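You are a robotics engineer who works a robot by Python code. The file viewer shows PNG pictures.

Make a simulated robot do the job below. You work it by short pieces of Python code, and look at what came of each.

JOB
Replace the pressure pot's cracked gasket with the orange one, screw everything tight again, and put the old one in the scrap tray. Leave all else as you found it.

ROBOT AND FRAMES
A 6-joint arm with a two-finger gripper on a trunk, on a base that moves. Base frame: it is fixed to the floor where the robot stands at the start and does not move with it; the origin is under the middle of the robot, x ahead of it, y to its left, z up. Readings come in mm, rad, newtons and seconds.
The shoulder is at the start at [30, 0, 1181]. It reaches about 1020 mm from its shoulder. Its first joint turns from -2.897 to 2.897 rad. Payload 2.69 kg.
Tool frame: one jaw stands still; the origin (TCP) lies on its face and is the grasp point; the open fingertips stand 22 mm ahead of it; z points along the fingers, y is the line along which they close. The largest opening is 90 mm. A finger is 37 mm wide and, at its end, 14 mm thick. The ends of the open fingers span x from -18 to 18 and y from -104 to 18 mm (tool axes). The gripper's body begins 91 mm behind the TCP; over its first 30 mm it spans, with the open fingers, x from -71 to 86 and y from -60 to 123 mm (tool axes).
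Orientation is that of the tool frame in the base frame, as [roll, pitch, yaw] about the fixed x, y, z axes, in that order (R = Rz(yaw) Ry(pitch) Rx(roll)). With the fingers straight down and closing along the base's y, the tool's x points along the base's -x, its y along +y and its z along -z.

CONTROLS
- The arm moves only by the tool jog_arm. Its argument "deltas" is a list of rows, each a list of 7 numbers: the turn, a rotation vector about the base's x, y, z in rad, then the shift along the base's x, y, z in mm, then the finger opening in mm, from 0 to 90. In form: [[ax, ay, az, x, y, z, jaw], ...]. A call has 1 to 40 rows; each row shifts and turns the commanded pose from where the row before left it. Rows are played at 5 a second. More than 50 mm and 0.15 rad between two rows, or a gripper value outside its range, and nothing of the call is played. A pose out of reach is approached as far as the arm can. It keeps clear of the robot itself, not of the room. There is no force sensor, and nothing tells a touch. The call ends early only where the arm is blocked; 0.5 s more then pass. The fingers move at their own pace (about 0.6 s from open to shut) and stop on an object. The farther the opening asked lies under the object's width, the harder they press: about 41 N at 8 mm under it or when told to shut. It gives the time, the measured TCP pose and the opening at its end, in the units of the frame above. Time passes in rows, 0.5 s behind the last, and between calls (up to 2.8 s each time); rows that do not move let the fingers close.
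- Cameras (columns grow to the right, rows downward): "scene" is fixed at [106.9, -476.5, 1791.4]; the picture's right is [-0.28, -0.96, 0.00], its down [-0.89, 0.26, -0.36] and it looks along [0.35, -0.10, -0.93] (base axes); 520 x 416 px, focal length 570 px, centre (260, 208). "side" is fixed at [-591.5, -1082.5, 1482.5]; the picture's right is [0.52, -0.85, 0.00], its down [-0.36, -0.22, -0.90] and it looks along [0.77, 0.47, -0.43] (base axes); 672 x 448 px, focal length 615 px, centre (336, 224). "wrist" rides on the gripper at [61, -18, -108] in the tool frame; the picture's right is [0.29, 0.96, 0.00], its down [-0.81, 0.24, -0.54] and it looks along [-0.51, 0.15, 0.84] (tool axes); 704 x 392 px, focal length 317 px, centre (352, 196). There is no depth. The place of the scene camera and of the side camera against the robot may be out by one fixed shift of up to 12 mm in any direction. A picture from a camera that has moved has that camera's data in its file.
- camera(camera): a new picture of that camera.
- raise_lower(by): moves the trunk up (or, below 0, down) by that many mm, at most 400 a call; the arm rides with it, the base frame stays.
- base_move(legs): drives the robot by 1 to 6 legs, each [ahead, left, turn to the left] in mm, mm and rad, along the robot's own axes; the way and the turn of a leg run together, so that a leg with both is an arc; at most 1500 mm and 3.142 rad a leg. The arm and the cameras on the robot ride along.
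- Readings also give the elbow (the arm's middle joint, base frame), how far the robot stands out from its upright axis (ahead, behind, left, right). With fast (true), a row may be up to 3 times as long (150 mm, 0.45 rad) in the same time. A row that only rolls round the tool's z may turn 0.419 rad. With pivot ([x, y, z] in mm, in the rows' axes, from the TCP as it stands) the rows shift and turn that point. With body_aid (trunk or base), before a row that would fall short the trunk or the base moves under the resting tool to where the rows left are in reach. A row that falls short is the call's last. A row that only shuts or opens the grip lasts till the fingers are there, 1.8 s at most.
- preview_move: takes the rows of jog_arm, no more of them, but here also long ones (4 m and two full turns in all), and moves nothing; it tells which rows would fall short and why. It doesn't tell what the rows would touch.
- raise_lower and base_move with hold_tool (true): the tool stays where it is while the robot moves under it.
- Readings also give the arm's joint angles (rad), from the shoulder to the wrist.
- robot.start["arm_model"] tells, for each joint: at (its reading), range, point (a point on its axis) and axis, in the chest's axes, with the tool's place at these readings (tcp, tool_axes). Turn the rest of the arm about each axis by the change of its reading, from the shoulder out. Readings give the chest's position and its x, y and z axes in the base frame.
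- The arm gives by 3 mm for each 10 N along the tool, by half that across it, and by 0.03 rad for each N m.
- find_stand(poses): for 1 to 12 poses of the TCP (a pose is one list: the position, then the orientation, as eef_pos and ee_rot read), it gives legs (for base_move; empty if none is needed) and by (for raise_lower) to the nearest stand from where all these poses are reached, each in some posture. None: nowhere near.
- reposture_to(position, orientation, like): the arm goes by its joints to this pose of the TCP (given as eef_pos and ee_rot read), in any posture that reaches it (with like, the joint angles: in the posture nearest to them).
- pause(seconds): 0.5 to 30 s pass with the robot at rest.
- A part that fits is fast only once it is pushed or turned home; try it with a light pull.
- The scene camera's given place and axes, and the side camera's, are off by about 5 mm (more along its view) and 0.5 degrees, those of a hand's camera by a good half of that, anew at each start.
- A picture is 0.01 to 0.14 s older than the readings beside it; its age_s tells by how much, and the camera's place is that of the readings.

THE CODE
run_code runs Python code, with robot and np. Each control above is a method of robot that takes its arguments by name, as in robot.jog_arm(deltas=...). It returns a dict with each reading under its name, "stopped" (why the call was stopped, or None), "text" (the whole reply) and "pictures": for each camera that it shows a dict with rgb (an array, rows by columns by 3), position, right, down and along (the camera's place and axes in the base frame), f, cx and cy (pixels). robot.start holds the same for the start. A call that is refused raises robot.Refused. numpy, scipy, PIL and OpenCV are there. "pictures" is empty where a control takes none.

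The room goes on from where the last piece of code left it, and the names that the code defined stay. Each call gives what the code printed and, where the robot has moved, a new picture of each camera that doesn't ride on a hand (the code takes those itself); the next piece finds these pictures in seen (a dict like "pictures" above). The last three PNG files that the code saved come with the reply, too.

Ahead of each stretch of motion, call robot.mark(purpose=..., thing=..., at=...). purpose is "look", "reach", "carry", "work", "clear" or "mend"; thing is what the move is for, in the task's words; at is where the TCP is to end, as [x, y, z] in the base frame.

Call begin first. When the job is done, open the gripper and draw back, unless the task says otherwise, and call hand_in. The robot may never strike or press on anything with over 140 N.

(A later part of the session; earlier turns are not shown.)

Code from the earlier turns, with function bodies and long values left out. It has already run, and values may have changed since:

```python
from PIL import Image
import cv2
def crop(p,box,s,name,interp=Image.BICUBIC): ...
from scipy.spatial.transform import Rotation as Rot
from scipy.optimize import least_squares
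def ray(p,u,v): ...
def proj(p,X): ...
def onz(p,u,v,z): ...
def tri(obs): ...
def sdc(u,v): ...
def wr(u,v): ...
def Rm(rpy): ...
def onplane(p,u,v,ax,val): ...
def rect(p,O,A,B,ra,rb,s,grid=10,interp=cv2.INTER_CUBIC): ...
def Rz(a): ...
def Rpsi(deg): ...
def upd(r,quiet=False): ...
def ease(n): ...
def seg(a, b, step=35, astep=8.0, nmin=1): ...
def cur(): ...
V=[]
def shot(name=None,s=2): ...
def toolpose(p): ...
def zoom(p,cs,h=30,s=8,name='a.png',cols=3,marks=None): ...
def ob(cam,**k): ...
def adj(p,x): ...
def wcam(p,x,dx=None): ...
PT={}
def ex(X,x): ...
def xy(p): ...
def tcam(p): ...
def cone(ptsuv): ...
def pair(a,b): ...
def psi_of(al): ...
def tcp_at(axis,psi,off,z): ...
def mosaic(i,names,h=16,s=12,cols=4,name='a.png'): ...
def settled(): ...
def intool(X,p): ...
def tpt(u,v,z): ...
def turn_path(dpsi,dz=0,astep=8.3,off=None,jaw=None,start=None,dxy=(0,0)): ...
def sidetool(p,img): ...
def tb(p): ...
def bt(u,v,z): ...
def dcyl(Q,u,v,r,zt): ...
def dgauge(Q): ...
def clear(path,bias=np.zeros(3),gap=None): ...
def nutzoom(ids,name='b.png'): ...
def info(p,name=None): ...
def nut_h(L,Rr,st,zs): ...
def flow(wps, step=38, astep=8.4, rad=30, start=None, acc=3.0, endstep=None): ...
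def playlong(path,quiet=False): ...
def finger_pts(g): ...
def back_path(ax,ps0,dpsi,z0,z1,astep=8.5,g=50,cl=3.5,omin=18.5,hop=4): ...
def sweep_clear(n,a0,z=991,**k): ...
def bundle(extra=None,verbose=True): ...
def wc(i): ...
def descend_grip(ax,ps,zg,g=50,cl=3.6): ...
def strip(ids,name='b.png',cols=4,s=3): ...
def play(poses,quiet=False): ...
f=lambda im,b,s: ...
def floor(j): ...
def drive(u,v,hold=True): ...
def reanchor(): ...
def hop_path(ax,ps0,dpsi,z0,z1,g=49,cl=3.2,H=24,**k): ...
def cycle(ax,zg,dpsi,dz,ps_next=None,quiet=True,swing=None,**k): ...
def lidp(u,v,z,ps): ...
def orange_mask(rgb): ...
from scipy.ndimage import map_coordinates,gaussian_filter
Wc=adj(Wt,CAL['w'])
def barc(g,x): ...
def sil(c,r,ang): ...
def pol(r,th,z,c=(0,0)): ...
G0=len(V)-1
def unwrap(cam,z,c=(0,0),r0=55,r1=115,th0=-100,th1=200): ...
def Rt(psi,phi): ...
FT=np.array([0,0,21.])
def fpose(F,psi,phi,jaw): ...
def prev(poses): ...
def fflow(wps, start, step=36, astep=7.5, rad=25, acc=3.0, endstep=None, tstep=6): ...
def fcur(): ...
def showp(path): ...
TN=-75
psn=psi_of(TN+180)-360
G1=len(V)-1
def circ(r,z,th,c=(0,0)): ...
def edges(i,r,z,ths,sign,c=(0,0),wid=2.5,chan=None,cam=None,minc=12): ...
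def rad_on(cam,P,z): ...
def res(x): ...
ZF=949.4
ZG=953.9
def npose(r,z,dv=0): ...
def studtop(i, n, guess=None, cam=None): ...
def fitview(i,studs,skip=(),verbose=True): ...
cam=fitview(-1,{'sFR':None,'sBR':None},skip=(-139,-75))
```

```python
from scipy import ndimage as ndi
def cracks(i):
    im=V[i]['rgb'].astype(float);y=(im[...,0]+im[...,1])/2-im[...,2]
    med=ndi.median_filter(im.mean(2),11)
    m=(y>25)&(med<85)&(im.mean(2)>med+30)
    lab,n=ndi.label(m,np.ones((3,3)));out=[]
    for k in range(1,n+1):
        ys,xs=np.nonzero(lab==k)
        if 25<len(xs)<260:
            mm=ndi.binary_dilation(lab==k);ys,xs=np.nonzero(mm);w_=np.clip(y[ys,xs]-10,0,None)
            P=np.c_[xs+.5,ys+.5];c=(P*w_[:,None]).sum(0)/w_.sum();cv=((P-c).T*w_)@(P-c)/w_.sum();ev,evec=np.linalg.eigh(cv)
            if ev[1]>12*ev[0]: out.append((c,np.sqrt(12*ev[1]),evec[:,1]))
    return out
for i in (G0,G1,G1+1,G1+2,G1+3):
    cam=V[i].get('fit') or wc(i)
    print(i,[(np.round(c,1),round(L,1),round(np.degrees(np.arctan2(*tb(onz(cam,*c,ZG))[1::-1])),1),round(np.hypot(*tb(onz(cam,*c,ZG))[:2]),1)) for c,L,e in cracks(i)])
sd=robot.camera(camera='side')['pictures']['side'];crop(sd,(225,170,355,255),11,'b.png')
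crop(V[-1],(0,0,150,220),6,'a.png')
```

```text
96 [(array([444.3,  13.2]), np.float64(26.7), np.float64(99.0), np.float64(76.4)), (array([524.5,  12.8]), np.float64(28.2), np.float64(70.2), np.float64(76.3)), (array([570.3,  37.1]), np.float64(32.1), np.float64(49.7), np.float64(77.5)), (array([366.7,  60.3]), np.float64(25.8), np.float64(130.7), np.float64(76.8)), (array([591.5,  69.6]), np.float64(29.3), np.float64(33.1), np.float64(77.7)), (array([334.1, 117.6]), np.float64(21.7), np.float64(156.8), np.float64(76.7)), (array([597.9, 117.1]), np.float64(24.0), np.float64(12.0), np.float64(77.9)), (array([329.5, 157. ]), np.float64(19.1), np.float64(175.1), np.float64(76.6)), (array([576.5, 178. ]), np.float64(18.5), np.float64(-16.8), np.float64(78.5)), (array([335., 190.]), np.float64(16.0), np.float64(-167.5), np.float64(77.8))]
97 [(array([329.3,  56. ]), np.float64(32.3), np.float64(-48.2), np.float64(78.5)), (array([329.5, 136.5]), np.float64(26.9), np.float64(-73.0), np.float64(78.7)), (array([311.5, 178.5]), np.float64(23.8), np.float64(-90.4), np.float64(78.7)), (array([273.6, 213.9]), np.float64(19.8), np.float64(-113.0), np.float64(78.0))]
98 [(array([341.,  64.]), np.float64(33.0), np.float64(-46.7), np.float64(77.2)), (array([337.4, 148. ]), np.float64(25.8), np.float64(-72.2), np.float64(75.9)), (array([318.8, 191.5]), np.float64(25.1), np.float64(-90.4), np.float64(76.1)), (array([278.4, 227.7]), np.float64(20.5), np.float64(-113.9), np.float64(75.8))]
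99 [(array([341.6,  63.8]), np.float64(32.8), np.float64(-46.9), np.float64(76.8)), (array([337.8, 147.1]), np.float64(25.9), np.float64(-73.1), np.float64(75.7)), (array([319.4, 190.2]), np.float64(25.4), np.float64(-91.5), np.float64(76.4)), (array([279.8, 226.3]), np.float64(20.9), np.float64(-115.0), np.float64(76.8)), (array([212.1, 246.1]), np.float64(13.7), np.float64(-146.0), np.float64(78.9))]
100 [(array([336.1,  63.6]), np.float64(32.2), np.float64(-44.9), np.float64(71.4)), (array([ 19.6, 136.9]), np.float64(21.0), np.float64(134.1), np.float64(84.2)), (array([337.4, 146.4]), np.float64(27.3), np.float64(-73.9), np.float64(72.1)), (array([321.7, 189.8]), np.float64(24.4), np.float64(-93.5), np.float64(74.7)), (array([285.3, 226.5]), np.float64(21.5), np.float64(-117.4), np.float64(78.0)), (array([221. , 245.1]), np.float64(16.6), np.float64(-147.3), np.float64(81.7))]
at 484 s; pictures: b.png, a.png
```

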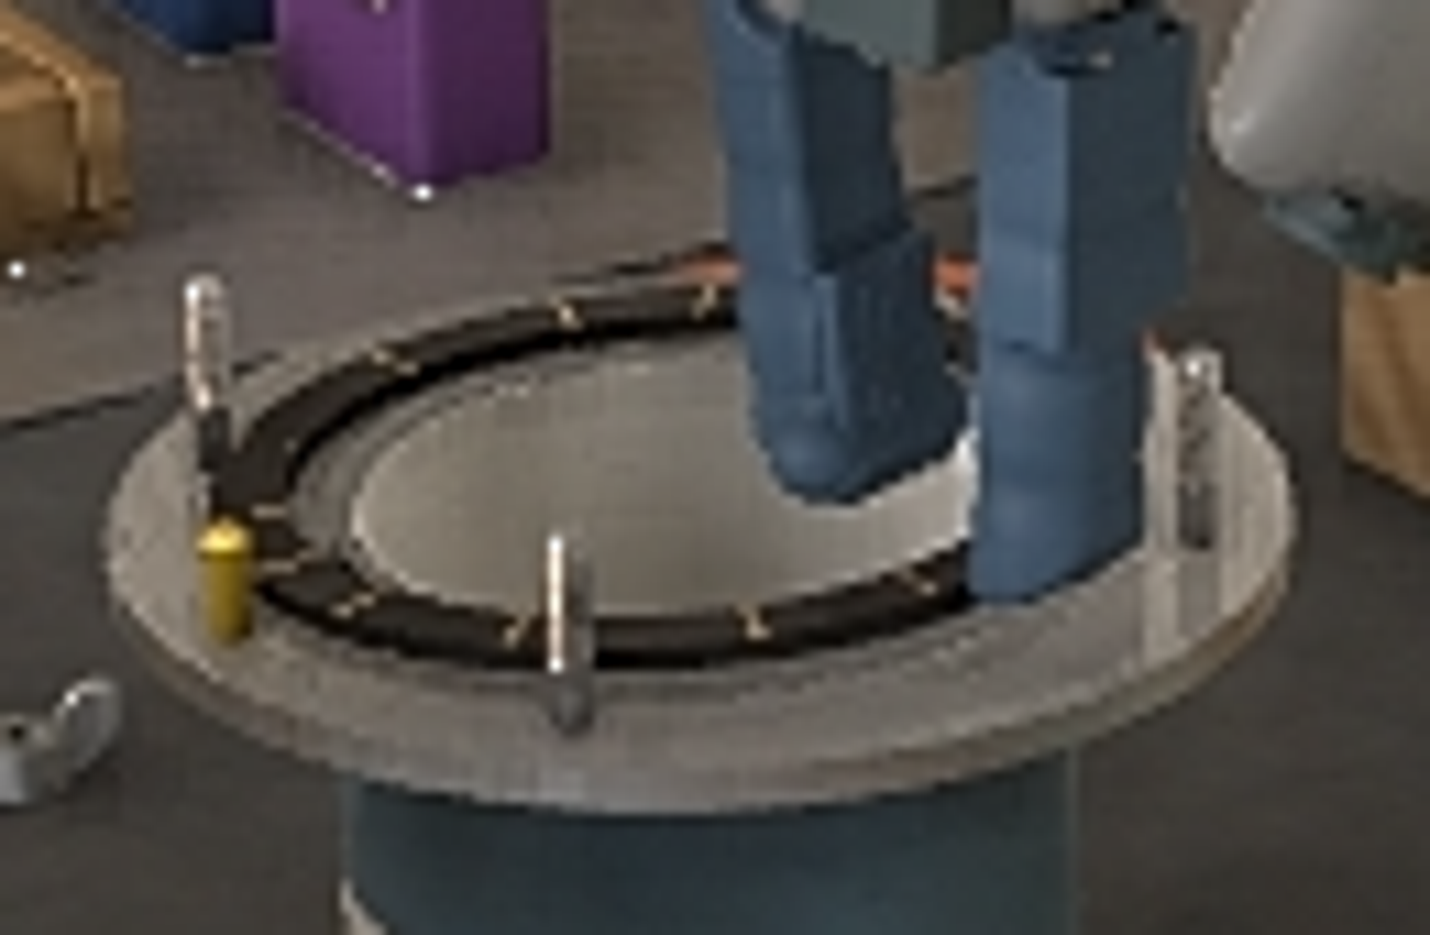

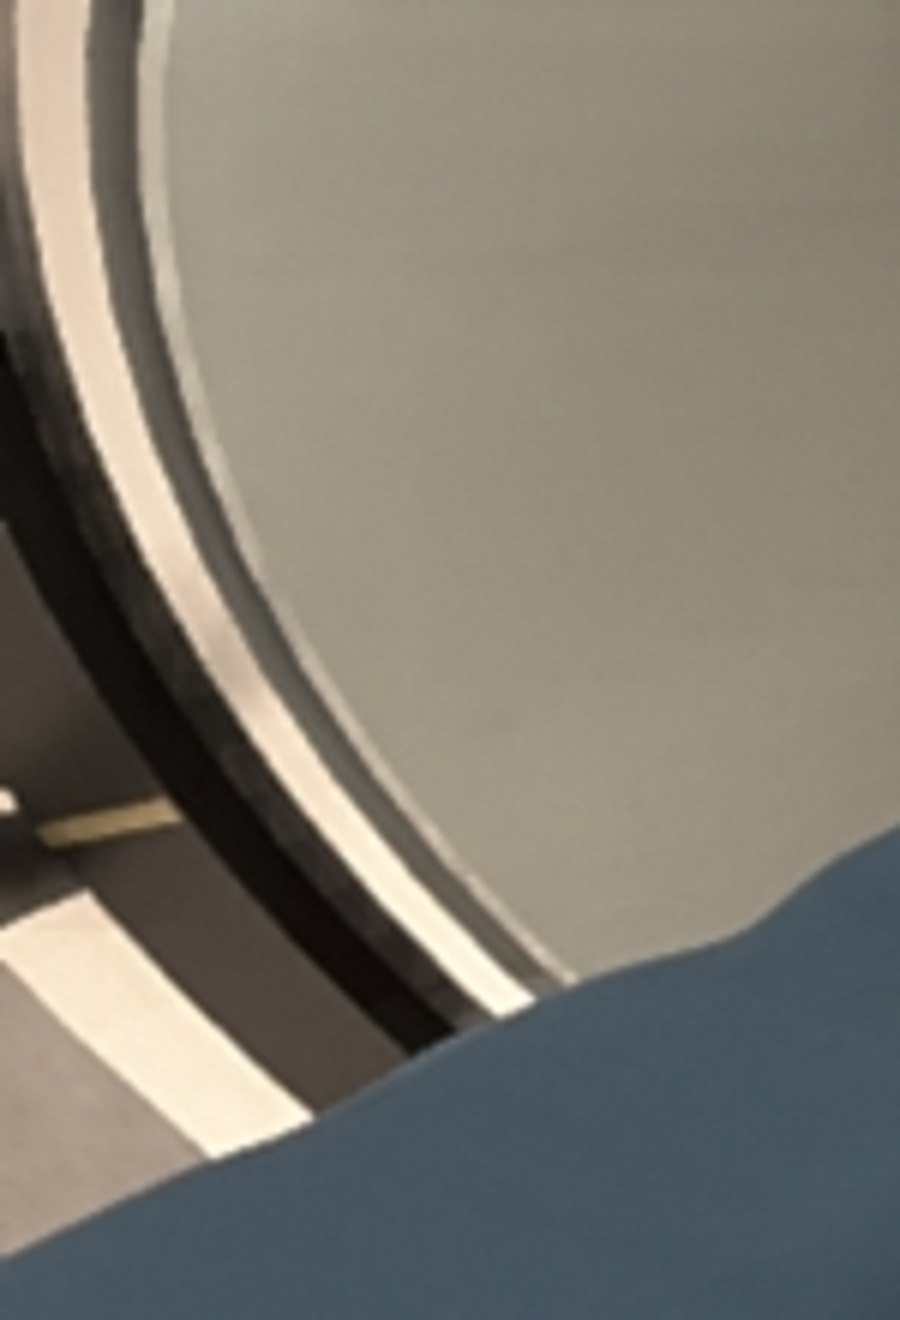

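```python
V[G0]['fit']=adj(wc(G0),np.array([-0.082,0.79,0.744,0.002,0.001,0.]));V[G1]['fit']=adj(wc(G1),np.array([0.719,0.56,0.731,0.002,-0.001,0]))
CR=[]
for i in (G0,G1):
    for c,L,e in cracks(i):
        q=tb(onz(V[i]['fit'],*c,ZG));a=np.degrees(np.arctan2(q[1],q[0]))
        if 76.5<np.hypot(*q[:2])<79.5: CR.append(a)
CR=sorted(CR+[-143.6]);print(np.round(CR,1))
def ringpts(x,r,th,dz=0):
    th=np.radians(np.atleast_1d(th));L=np.stack([r*np.cos(th),r*np.sin(th),0*th+dz],1)
    Q=L@Rot.from_rotvec(x[3:6]).as_matrix().T+x[:3]
    return np.array([bt(*q) for q in Q])
def fitring(i,x0,cam=None,verbose=True):
    cam=cam or V[i].get('fit') or wc(i);cs=np.array([c for c,L,e in cracks(i)]);x=np.array(x0,float)
    P=proj(cam,ringpts(x,78,CR));pairs=[]
    for c in cs:
        d=np.linalg.norm(P-c,axis=1);k=d.argmin()
        if d[k]<22: pairs.append((CR[k],c))
    def res(x): return np.r_[np.concatenate([(proj(cam,ringpts(x,78,a))[0]-c)/0.6 for a,c in pairs]),x[3:5]/0.15]
    s=least_squares(res,x,loss='soft_l1');x=s.x
    if verbose:
        print(len(pairs),'centre',x[:3],'rot',np.degrees(x[3:]),'sd',np.sqrt(np.diag(np.linalg.inv(s.jac.T@s.jac)))[:3],'rms %.2f'%np.sqrt((s.fun**2).mean()))
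        for a in(-135,-110,-90,-75,-45,0,45,90,135,180):
            o=tb(ringpts(x,85,a)[0]);n=tb(ringpts(x,71,a)[0]);print(a,'outer r %.1f z %.1f  inner r %.1f z %.1f'%(np.hypot(*o[:2]),o[2],np.hypot(*n[:2]),n[2]))
    return x
for i in(G1+1,G1+2): print(fitring(i,[0,0,ZG,0,0,0],verbose=False)*[1,1,1,57.3,57.3,57.3])
RX=fitring(G1+3,[-2,4,ZG+5,-0.05,0,0])
```

```text
[-168.1 -143.6 -113.4  -90.4  -72.6  -47.5  -16.4   12.6   33.8   50.3   70.7   99.3  130.7  156.5  174.7]
[  0.41   1.75 948.16  -3.86   0.46  -0.55]
[  0.15   1.96 956.11   0.27   0.24  -0.23]
6 centre [ -4.45   4.6  956.9 ] rot [-2.47 -0.9   3.12] sd [0.45 0.21 1.09] rms 1.08
-135 outer r 84.8 z 958.6  inner r 70.8 z 958.4
-110 outer r 82.0 z 960.0  inner r 68.1 z 959.5
-90 outer r 80.2 z 960.6  inner r 66.2 z 960.0
-75 outer r 79.2 z 960.8  inner r 65.2 z 960.2
-45 outer r 78.5 z 960.4  inner r 64.6 z 959.8
0 outer r 80.9 z 958.1  inner r 67.0 z 957.9
45 outer r 85.7 z 955.2  inner r 71.7 z 955.4
90 outer r 89.8 z 953.2  inner r 75.9 z 953.8
135 outer r 91.3 z 953.4  inner r 77.3 z 954.0
180 outer r 89.3 z 955.7  inner r 75.3 z 955.9
at 484 s; pictures: none, as the robot has not moved
```

```python
def barpt(g):
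    y=-(g+11.4);return np.array([0,y,-88+np.sqrt(94**2-(y+48)**2)])
def pinchF(c,al,phi,zbar,ztop,slack=0,gcl=12.6):
    # fixed tip for a pinch of the ring (centre c) with the pad on its inner top edge and the closed bar's centre at zbar
    R_=Rt(psi_of(al),phi);e=pol(1,al,0)-pol(0,al,0)
    Tz=zbar-(R_@barpt(gcl))[2];s=(ztop-Tz)/R_[2,2]
    Pc=pol(np.sqrt(71**2-14.5**2)-slack,al,ztop,c);T_=Pc-R_@np.array([0,0,s])
    return T_+R_@FT,s
ALP=-73;PHI=20;psp=psi_of(ALP)
Fg,s_=pinchF(RX[:2],ALP,PHI,960.6,960.2,1.5);print(tb(Fg),np.hypot(*tb(Fg)[:2]),s_,psp)
B_=np.array([1.5,1.0,-1.2])
robot.mark(purpose='reach',thing='cracked gasket',at=[float(x) for x in fpose(Fg,psp,PHI,18)[0]])
st=fcur()
path=fflow([(st[0]+(pol(1,TN,0)-pol(0,TN,0))*2+[0,0,22],psn,-2,26),(pol(66,-75,1000),psn+40,1,26),(Fg+[0,0,50]-B_,psp-25,PHI-2,26),(Fg+[0,0,25]-B_,psp,PHI,26)],st,step=14,astep=8.2,rad=8,acc=2.5,endstep=3)
path=[(q[0],q[1],26 if k<8 else 18,q[3]) for k,q in enumerate(path)]
showp(path);prev(path)
def studclear(path,gap=None):
    m=99
    for q in path:
        R_=q[3] if len(q)>3 else Rpsi(q[1]);a,b=finger_pts(gap or q[2]+1.5);Q=tb(np.vstack([a,b])@R_.T+q[0])
        for u,v,z in[(66.3,66.3,986.3),(66.3,-66.3,986.3),(-66.3,66.3,986.3),(-66.3,-66.3,986.3),(-97,0,969)]: m=min(m,dcyl(Q,u,v,4,z))
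    return m
print(studclear(path))
```

```text
[ 14.54 -57.5  951.79] 59.314585461406416 12.045498871393352 -5.729844584866441
[ 19.97 -79.4  967.34] -187.7 -2.0 26
[ 20.2  -80.21 978.27] -187.4 -2.0 26
[ 19.7  -77.42 986.62] -179.8 -1.4 26
[ 19.06 -74.05 990.3 ] -171.8 -0.8 26
[ 18.4  -70.63 993.51] -163.8 -0.2 26
[ 17.83 -67.81 996.15] -155.9 0.5 26
[ 17.41 -66.19 997.63] -147.9 1.4 26
[ 17.06 -65.03 998.65] -140.0 2.4 26
[ 16.75 -64.14 999.4 ] -132.1 3.5 18
[ 16.46 -63.43 999.99] -124.2 4.5 18
[  16.18  -62.83 1000.46] -116.3 5.6 18
[  15.92  -62.32 1000.84] -108.5 6.7 18
[  15.66  -61.9  1001.15] -100.6 7.9 18
[  15.42  -61.53 1001.39] -92.7 9.0 18
[  15.18  -61.2  1001.58] -84.8 10.1 18
[  14.94  -60.89 1001.69] -76.9 11.3 18
[  14.71  -60.57 1001.71] -69.1 12.4 18
[  14.48  -60.27 1001.6 ] -61.2 13.5 18
[  14.26  -59.97 1001.32] -53.3 14.6 18
[  14.04  -59.67 1000.78] -45.4 15.7 18
[ 13.84 -59.4  999.88] -37.5 16.8 18
[ 13.65 -59.15 998.28] -29.6 17.9 18
[ 13.54 -59.01 993.95] -21.7 18.7 18
[ 13.54 -59.01 985.97] -13.7 19.4 18
[ 13.54 -59.01 980.65] -8.4 19.8 18
[ 13.54 -59.01 977.99] -5.7 20.0 18
every row is in reach
23.111940109795274
at 484 s; pictures: scene, side
```

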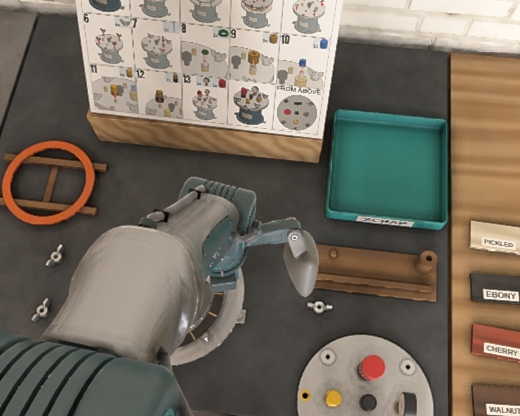

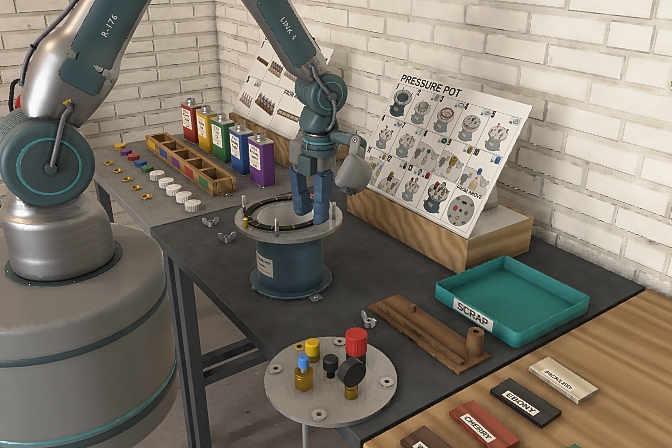

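```python
out=(pol(1,TN,0)-pol(0,TN,0))
path=[fpose(st[0]+out*1.5+[0,0,2],psn,-2,26)]+fflow([(st[0]+out*2+[0,0,22],psn,-2,26),(pol(66,-75,998),psn+40,1,26),(Fg+[0,0,46]-B_,psp-25,PHI-2,26),(Fg+[0,0,21]-B_,psp,PHI,26)],(st[0]+out*1.5+[0,0,2],psn,-2,26),step=14,astep=8.2,rad=8,acc=2.0,endstep=3)
path=[(q[0],q[1],26 if k<8 else 18,q[3]) for k,q in enumerate(path)]
print(len(path),studclear(path))
play(path)
shot('c.png');info(V[-1])
mosaic(-1,['sFR','sBL','sBR','sFL','pin'],name='b.png',cols=5)
Image.fromarray(unwrap(wc(-1),959,th0=-180,th1=120)).save('a.png')
```

```text
27 23.022181279314193
t490.2 pos [ 326.7 -458.   993.5] psi -5.7 err [ 1.89  2.94 -0.27] rot err(deg) [ 0.03  0.01 -0.01] gap 17.4 q1 0.60 q7 -0.83 
   settled [ 325.63 -457.15  992.38] err [ 0.82  3.79 -1.39] yaw err 0.15 
{'sFR': array([481.62, -45.15]), 'sBL': array([453.03, 289.81]), 'sBR': array([280.43, 255.83]), 'sFL': array([614.15, 130.17]), 'pin': array([591.64, -11.07])}
at 490 s; pictures: scene, side, c.png, b.png, a.png
```

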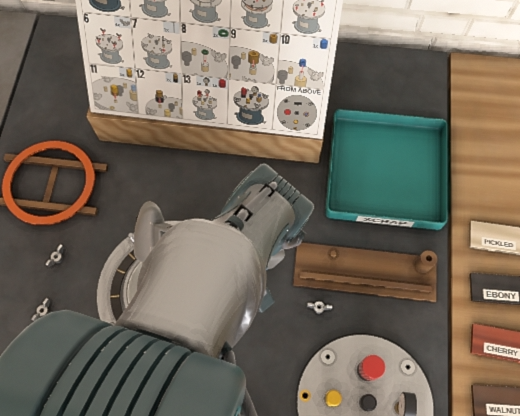

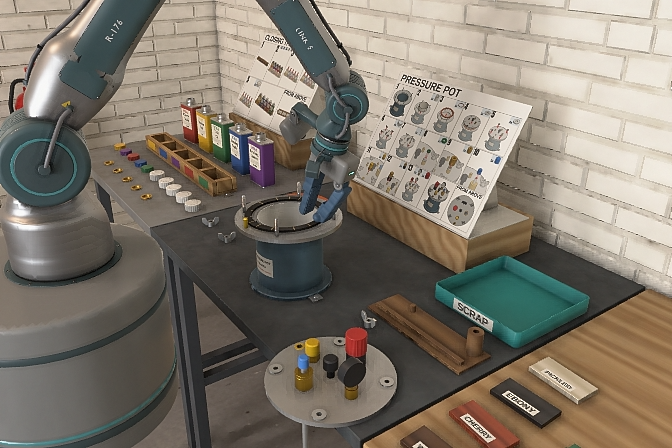

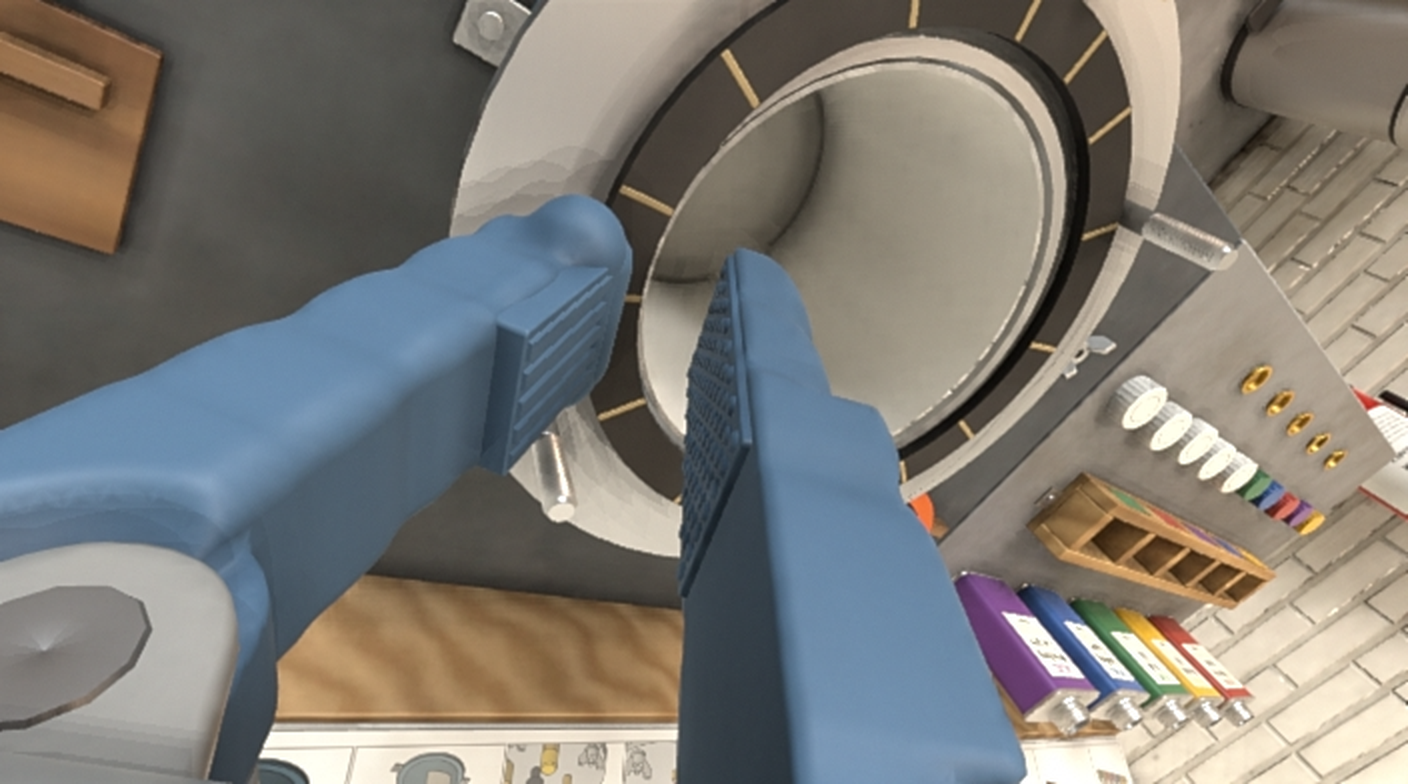

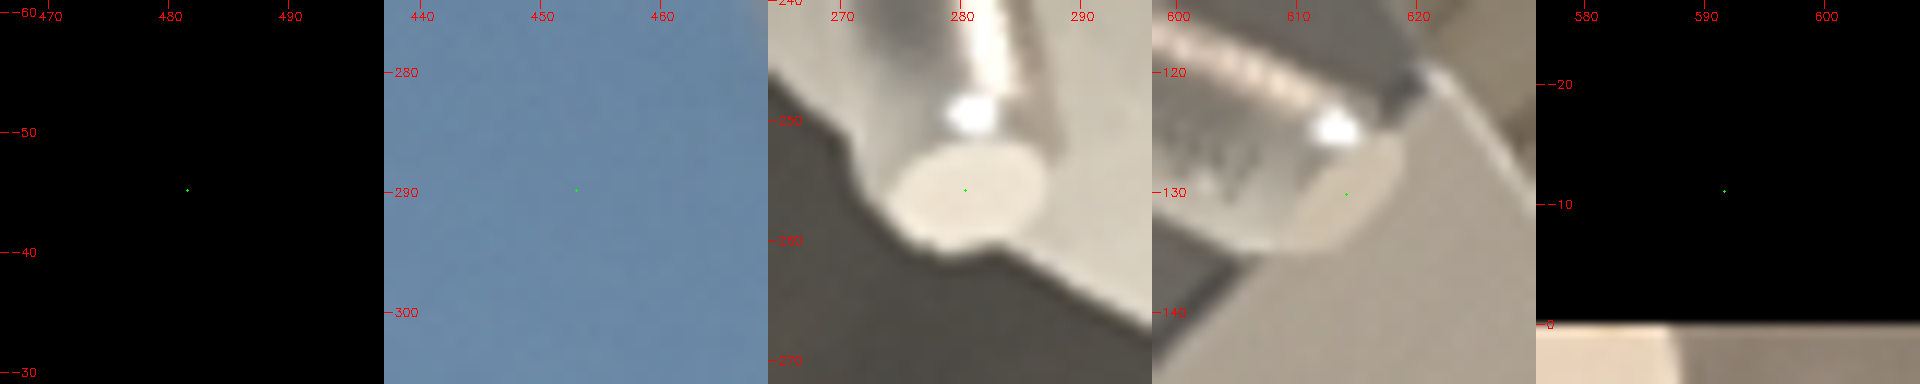

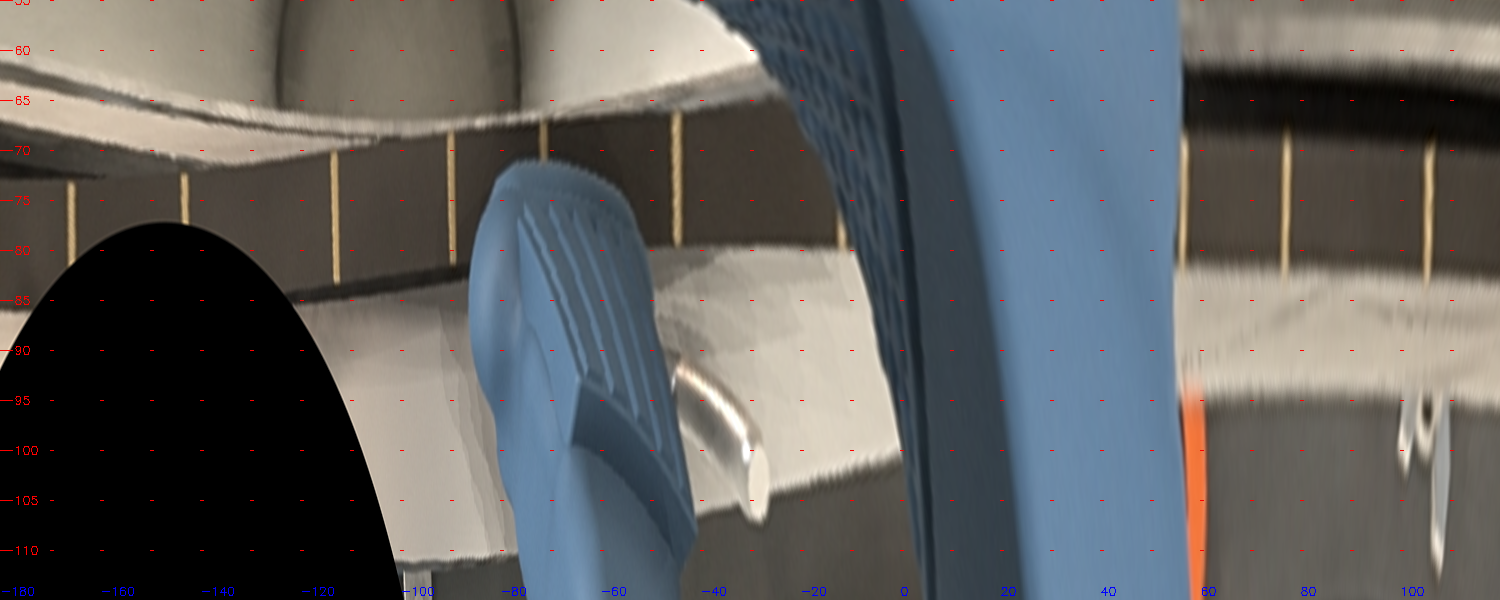

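```python
G2=len(V)-1
cam=fitview(G2,{'sBR':(280.5,256),'sFL':(614.3,130.4)},skip=(-100,-90,-30,135,120,105,90,75,60))
RX2=fitring(G2,RX)
def ringedge(i,x,r,ths,sign,dz=0,wid=1.8,chan=None,minc=6):
    cam=V[i].get('fit') or wc(i);im=cam['rgb'].astype(float);g=im.mean(2) if chan is None else chan(im);out=[]
    for t in ths:
        rr=np.arange(r-wid,r+wid,0.05);Q=proj(cam,np.vstack([ringpts(x,a,t,dz) for a in rr]))
        if Q[:,0].min()<2 or Q[:,0].max()>702 or Q[:,1].min()<2 or Q[:,1].max()>390: continue
        col=np.stack([map_coordinates(im[...,k],[Q[:,1]-.5,Q[:,0]-.5],order=1) for k in range(3)],1)
        if ((col[:,2]-col[:,0])>12).any(): continue
        v=gaussian_filter(map_coordinates(g,[Q[:,1]-.5,Q[:,0]-.5],order=1),4);d=np.gradient(v)*sign
        k=np.argmax(d)
        if 6<k<len(rr)-6 and d[k]*20>minc: out.append(Q[k])
    return np.array(out).reshape(-1,2)
def onring(cam,x,P,dz=0):
    O=ringpts(x,0,0,dz)[0];A=ringpts(x,1,0,dz)[0]-O;B=ringpts(x,1,90,dz)[0]-O;n=np.cross(A,B);o=[]
    for u,v in P:
        p,d=ray(cam,u,v);X=p+d*((O-p)@n)/(d@n)-O;o.append((X@A,X@B))
    return np.array(o).reshape(-1,2)
G1b=G1+3
ins={G2:ringedge(G2,RX2,71,np.arange(-145,-45,4),-1),G1b:ringedge(G1b,RX,71,np.arange(-85,-25,4),-1)}
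outs={G2:ringedge(G2,RX2,85,list(range(-45,-10,4))+list(range(55,125,4))+list(range(142,180,4)),1),G1b:ringedge(G1b,RX,85,list(range(-165,-142,4))+list(range(-128,-92,4))+list(range(-62,-28,4))+list(range(138,155,3)),1)}
def res(x,views):
    o=[]
    for i in views:
        cam=V[i]['fit']
        o+=list((np.linalg.norm(onring(cam,x,ins[i]),axis=1)-71)/0.25)+list((np.linalg.norm(onring(cam,x,outs[i]),axis=1)-85)/0.25)
        P=proj(cam,ringpts(x,78,CR))
        for c,L,e in cracks_[i]:
            k=np.linalg.norm(P-c,axis=1).argmin();q=onring(cam,x,[c])[0];o.append(np.radians((np.degrees(np.arctan2(q[1],q[0]))-CR[k]+180)%360-180)*78/0.5)
    return np.array(o)
cracks_={i:cracks(i) for i in(G2,G1b)}
for views in([G2],[G1b],[G2,G1b]):
    s=least_squares(res,RX2,args=(views,),loss='soft_l1');x=s.x
    print(views,x[:3],np.degrees(x[3:]),'rms %.2f'%np.sqrt((s.fun**2).mean()),np.sqrt(np.diag(np.linalg.inv(s.jac.T@s.jac)))[:3])
    for a in(-75,130):
        o=tb(ringpts(x,85,a)[0]);n=tb(ringpts(x,71,a)[0]);print('  ',a,'outer r %.1f z %.1f  inner r %.1f z %.1f'%(np.hypot(*o[:2]),o[2],np.hypot(*n[:2]),n[2]))
RX3=x
```

```text
n 18 {'sBR': array([280.7, 256.4]), 'sFL': array([614.1, 130.2])} rms 0.62 dx [-0.36 -0.14  0.34] [-0.01  0.08 -0.08] 
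 tip [ 12.53 -55.47 972.92] r 56.87 bias [ 0.38  3.64 -1.11]
6 centre [ -3.08   3.69 955.86] rot [-0.23 -1.    3.18] sd [0.22 0.51 0.67] rms 2.12
-135 outer r 84.4 z 955.1  inner r 70.5 z 955.2
-110 outer r 82.5 z 955.7  inner r 68.5 z 955.7
-90 outer r 81.2 z 956.2  inner r 67.2 z 956.2
-75 outer r 80.6 z 956.6  inner r 66.6 z 956.5
-45 outer r 80.2 z 957.2  inner r 66.2 z 957.0
0 outer r 82.2 z 957.3  inner r 68.2 z 957.1
45 outer r 85.8 z 956.6  inner r 71.8 z 956.5
90 outer r 88.9 z 955.5  inner r 74.9 z 955.5
135 outer r 89.7 z 954.5  inner r 75.7 z 954.8
180 outer r 87.9 z 954.4  inner r 74.0 z 954.6
[101] [ -3.55   3.66 956.01] [-0.67 -0.91  2.96] rms 6.14 [0.1  0.1  0.12]
   -75 outer r 80.4 z 957.3  inner r 66.5 z 957.1
   130 outer r 90.1 z 954.4  inner r 76.1 z 954.6
[100] [ -3.48   4.52 958.86] [-2.48 -1.68  3.15] rms 1.40 [0.34 0.16 0.58]
   -75 outer r 79.5 z 963.1  inner r 65.6 z 962.4
   130 outer r 90.6 z 954.5  inner r 76.6 z 955.2
[101, 100] [ -4.45   3.38 956.92] [-1.23 -1.36  2.64] rms 5.37 [0.09 0.07 0.09]
   -75 outer r 80.5 z 959.2  inner r 66.5 z 958.9
   130 outer r 90.5 z 954.2  inner r 76.5 z 954.7
at 490 s; pictures: none, as the robot has not moved
```

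```python
cam=V[G2]['fit'];P=proj(cam,ringpts(RX2,78,CR))
cracks_[G2]=[c for c in cracks(G2) if np.linalg.norm(P-c[0],axis=1).min()<6]
x=np.array([-3.5,3.7,956,np.radians(-.7),np.radians(-.9),np.radians(3)])
for it in range(2):
    ins[G2]=ringedge(G2,x,71,np.arange(-160,-30,3),-1);outs[G2]=ringedge(G2,x,85,list(range(-50,-12,3))+list(range(55,125,3))+list(range(142,180,3)),1)
    s=least_squares(res,x,args=([G2],),loss='soft_l1');x=s.x
print(x[:3],np.degrees(x[3:]),'rms %.2f'%np.sqrt((s.fun**2).mean()),np.sqrt(np.diag(np.linalg.inv(s.jac.T@s.jac)))[:3]);RX3=x
for a in(-110,-90,-75,-45,130):
    o=tb(ringpts(x,85,a)[0]);n=tb(ringpts(x,71,a)[0]);print('  ',a,'outer r %.1f z %.1f  inner r %.1f z %.1f'%(np.hypot(*o[:2]),o[2],np.hypot(*n[:2]),n[2]))
def overlay(i,curves,box,s,name):
    cam=V[i].get('fit') or wc(i);im=np.ascontiguousarray(f(cam['rgb'],box,s))
    for X,col in curves:
        for p in (proj(cam,X)-box[:2])*s: cv2.circle(im,(int(round(p[0])),int(round(p[1]))),1,col,-1)
    Image.fromarray(im).save(name)
tt=np.arange(0,360,2)
overlay(G2,[(ringpts(x,71,tt),(255,0,0)),(ringpts(x,85,tt),(255,0,0)),(ringpts(x,71,tt,-4.5),(255,0,255)),(ringpts(x,85,tt,-4.5),(255,0,255))],(280,0,600,280),5,'a.png')
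# lip and liner circles from three views
def circfit(items,r0,z0):
    def rs(x): return np.concatenate([np.linalg.norm(rad_on(V[i]['fit'],P,x[1])-x[2:4],axis=1)-x[0] for i,P in items]+[x[2:4]*0.5])
    s=least_squares(rs,[r0,z0,0,0],loss='soft_l1',f_scale=0.2);return s.x,np.sqrt((s.fun**2).mean())
print('lip inner top',circfit([(G0,edges(G0,66,952,np.arange(-90,150,4),1,wid=1.2,cam=V[G0]['fit'])),(G2,edges(G2,66,952,np.arange(100,230,4),1,wid=1.5,cam=V[G2]['fit'])),(G1,edges(G1,66,952,np.arange(-70,-25,4),1,wid=1.2,cam=V[G1]['fit']))],66,952))
print('lip outer top',circfit([(G2,edges(G2,69.5,952,np.arange(60,190,4),-1,wid=1.5,cam=V[G2]['fit'])),(G1b,edges(G1b,69.5,952,np.arange(90,150,4),-1,wid=1.5,cam=V[G1b]['fit'])),(G1,edges(G1,69.7,952,np.arange(-70,-25,4),-1,wid=1.2,cam=V[G1]['fit']))],69.5,952))
Image.fromarray(np.vstack([unwrap(V[G0]['fit'],950,th0=-180,th1=180,r1=75),unwrap(V[G1]['fit'],950,th0=-180,th1=180,r1=75),unwrap(V[G1b]['fit'],950,th0=-180,th1=180,r1=75),unwrap(V[G2]['fit'],950,th0=-180,th1=180,r1=75)])).save('b.png')
print([tb(V[i]['fit']['position']) for i in(G0,G1,G1b,G2)])
```

```text
[ -3.59   3.68 955.94] [-0.66 -0.86  3.06] rms 1.26 [0.07 0.08 0.1 ]
   -110 outer r 82.7 z 956.5  inner r 68.7 z 956.4
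   -90 outer r 81.2 z 957.0  inner r 67.2 z 956.8
   -75 outer r 80.4 z 957.3  inner r 66.4 z 957.0
   -45 outer r 79.9 z 957.5  inner r 65.9 z 957.3
   130 outer r 90.1 z 954.4  inner r 76.1 z 954.6
lip inner top (array([ 65.77, 952.32,   0.05,   0.14]), np.float64(0.12899060630583364))
lip outer top (array([ 70.02, 952.31,   0.03,   0.14]), np.float64(0.09843056708104193))
[array([ -54.85,   87.33, 1128.18]), array([  76.48,  -60.19, 1090.34]), array([  75.07,  -48.55, 1091.43]), array([ -24.5 , -131.32, 1088.49])]
at 490 s; pictures: a.png, b.png
```

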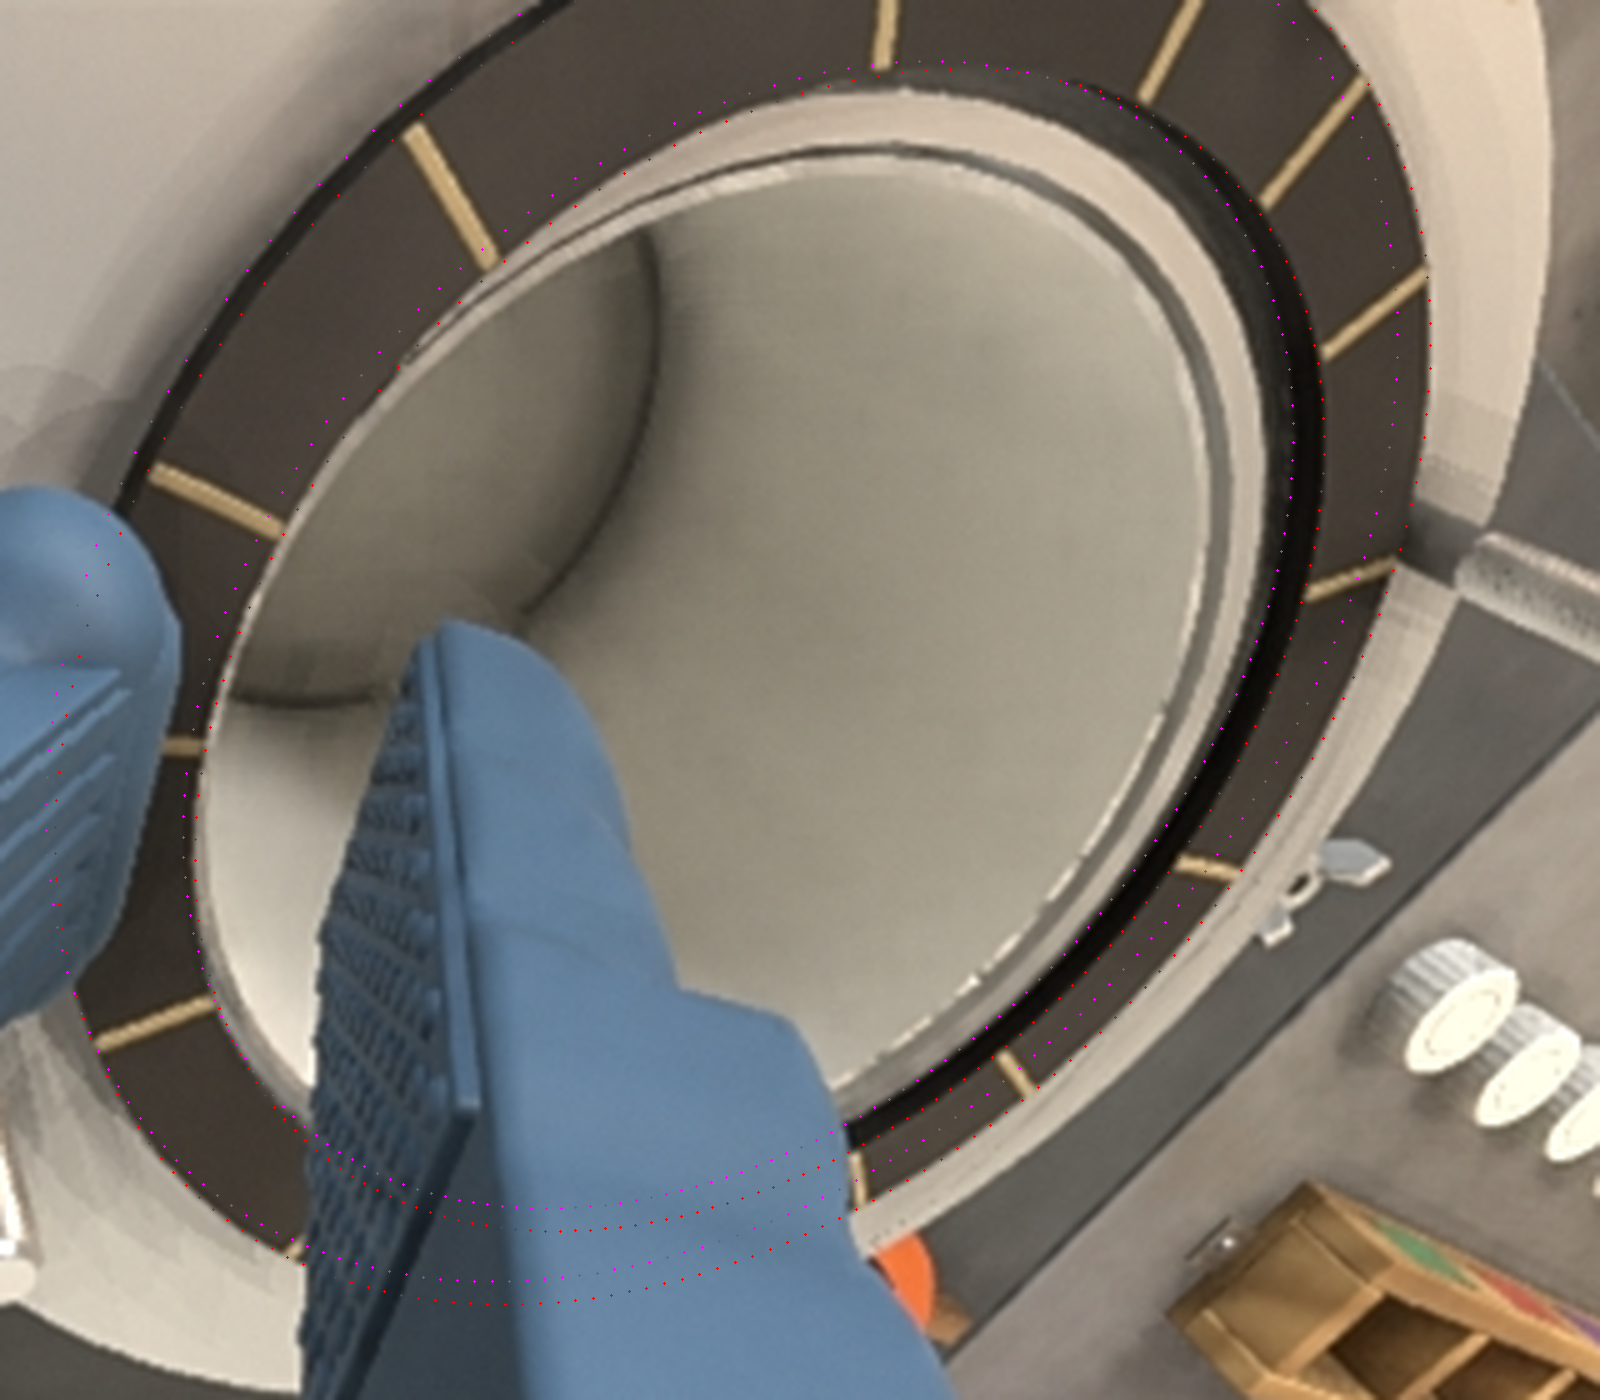

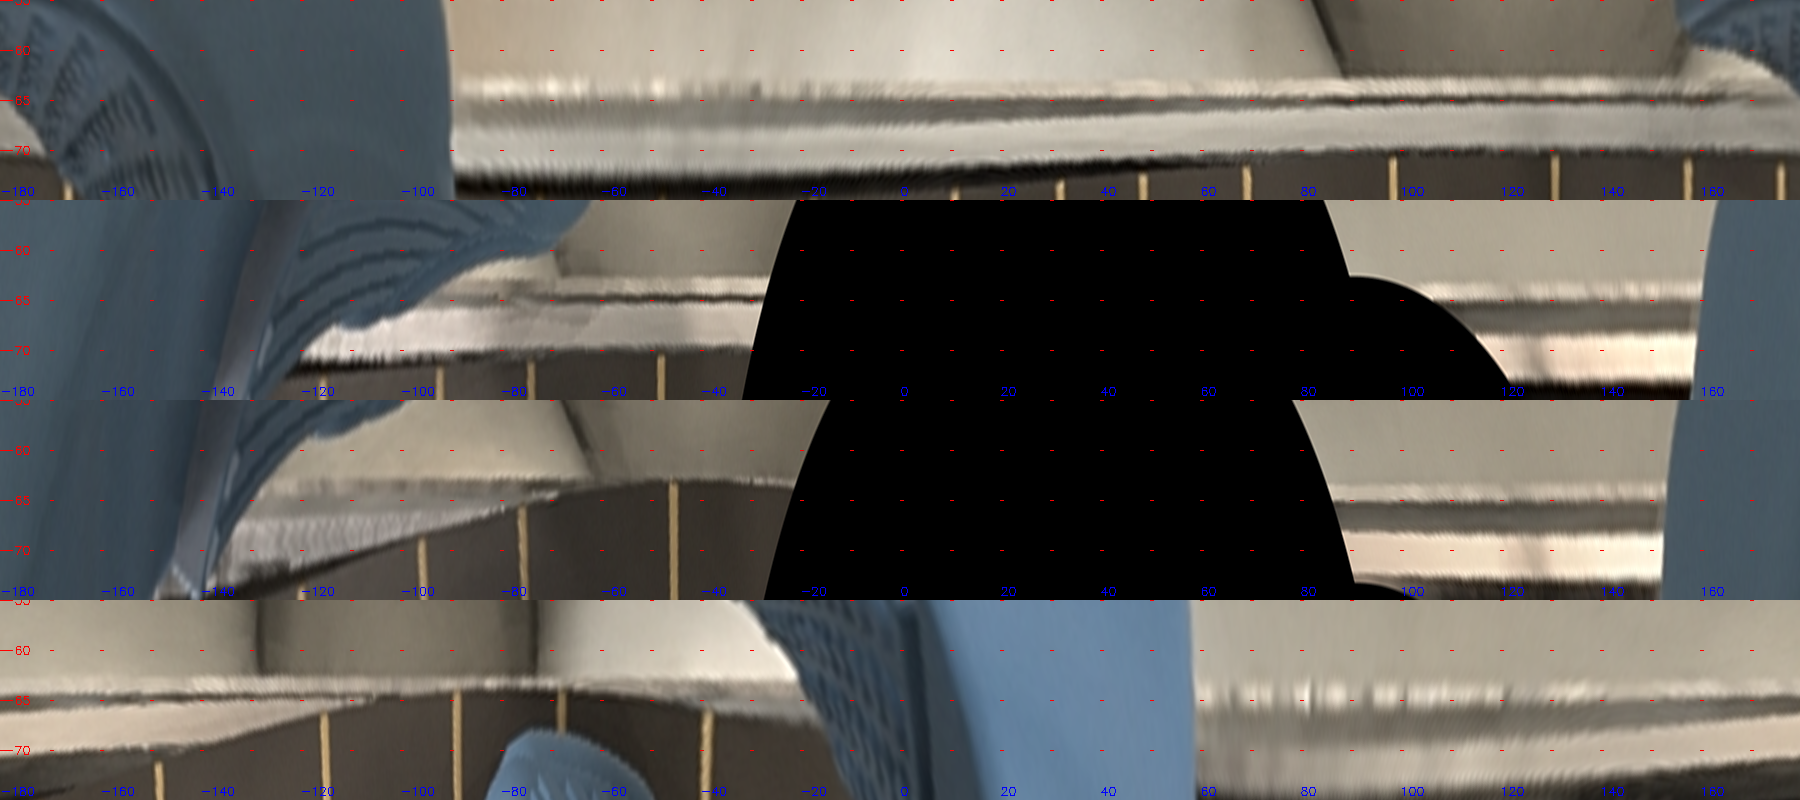

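```python
from scipy.optimize import brentq
def pinch2(x,al,phi,stip):
    # pad corners on the ring's inner top edge, stip mm behind the very tip (tool z 22); returns F, gap, bar height over ring top
    R_=Rt(psi_of(al),phi);a=al-np.degrees(x[5]);Pc=ringpts(x,np.sqrt(71**2-14.5**2),a)[0];Po=ringpts(x,85,a)[0]
    T_=Pc-R_@np.array([0,0,22-stip]);g=brentq(lambda g:np.linalg.norm(T_+R_@barpt(g)-Po)-9.4,8,30) if np.linalg.norm(T_+R_@barpt(8)-Po)<9.4 else brentq(lambda g:np.linalg.norm(T_+R_@barpt(g)-Po)-9.4,4,30)
    return T_+R_@FT,g,(T_+R_@barpt(g)),(T_+R_@np.array([0,0,22])),T_+R_@barpt(17.4)
for phi in(20,23,25):
    F_,g,b,t,bo=pinch2(RX3,ALP,phi,7.0);print(phi,'g %.1f'%g,'bar z %.1f'%b[2],'tip',tb(t),'open bar z %.1f'%bo[2])
PHI=23;Fg=pinch2(RX3,ALP,PHI,7.0)[0];B_=np.array([0.6,3.3,-1.1]);out=pol(1,ALP,0)-pol(0,ALP,0)
path=fflow([(Fg-2*out+[0,0,12]-B_,psp,PHI,18),(Fg-2*out+[0,0,2.5]-B_,psp,PHI,18)],fcur(),step=7,tstep=2,rad=4,acc=2,endstep=3)
showp(path);play(path)
shot('c.png');info(V[-1])
cam=fitview(-1,{'sBR':None,'sFL':None},skip=(-100,-90,-30,135,120,105,90,75,60));print('want',tb(Fg-2*out+[0,0,2.5]))
crop(V[-1],(250,70,420,240),7,'a.png')
sd=robot.camera(camera='side')['pictures']['side'];crop(sd,(270,170,370,255),12,'b.png')
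```

```text
20 g 8.2 bar z 962.9 tip [ 16.02 -60.5  950.42] open bar z 957.5
23 g 9.3 bar z 960.9 tip [ 15.92 -60.17 950.55] open bar z 955.9
25 g 9.6 bar z 959.9 tip [ 15.85 -59.96 950.65] open bar z 954.8
[ 14.28 -59.76 971.49] -5.7 20.8 18.0
[ 15.62 -61.28 966.3 ] -5.7 22.4 18.0
[ 16.17 -61.9  960.73] -5.7 23.0 18.0
[ 16.17 -61.91 956.96] -5.7 23.0 18.0
[ 16.17 -61.91 955.07] -5.7 23.0 18.0
t491.7 pos [ 326.6 -464.9  975.4] psi -5.7 err [0.59 0.74 1.03] rot err(deg) [-0.18  0.37 -0.07] gap 17.4 q1 0.63 q7 -0.89 
   settled [ 326.93 -462.9   974.03] err [ 0.92  2.74 -0.34] yaw err -0.13 
n 15 {'sBR': array([303.56, 287.71]), 'sFL': array([637.34, 138.52])} rms 3.03 dx [-0.77  0.02 -0.39] [-0.02  0.04  0.1 ] 
 tip [ 15.05 -59.28 954.24] r 61.16 bias [-0.06  2.83 -0.8 ]
want [ 15.45 -58.63 953.97]
at 492 s; pictures: scene, side, c.png, a.png, b.png
```

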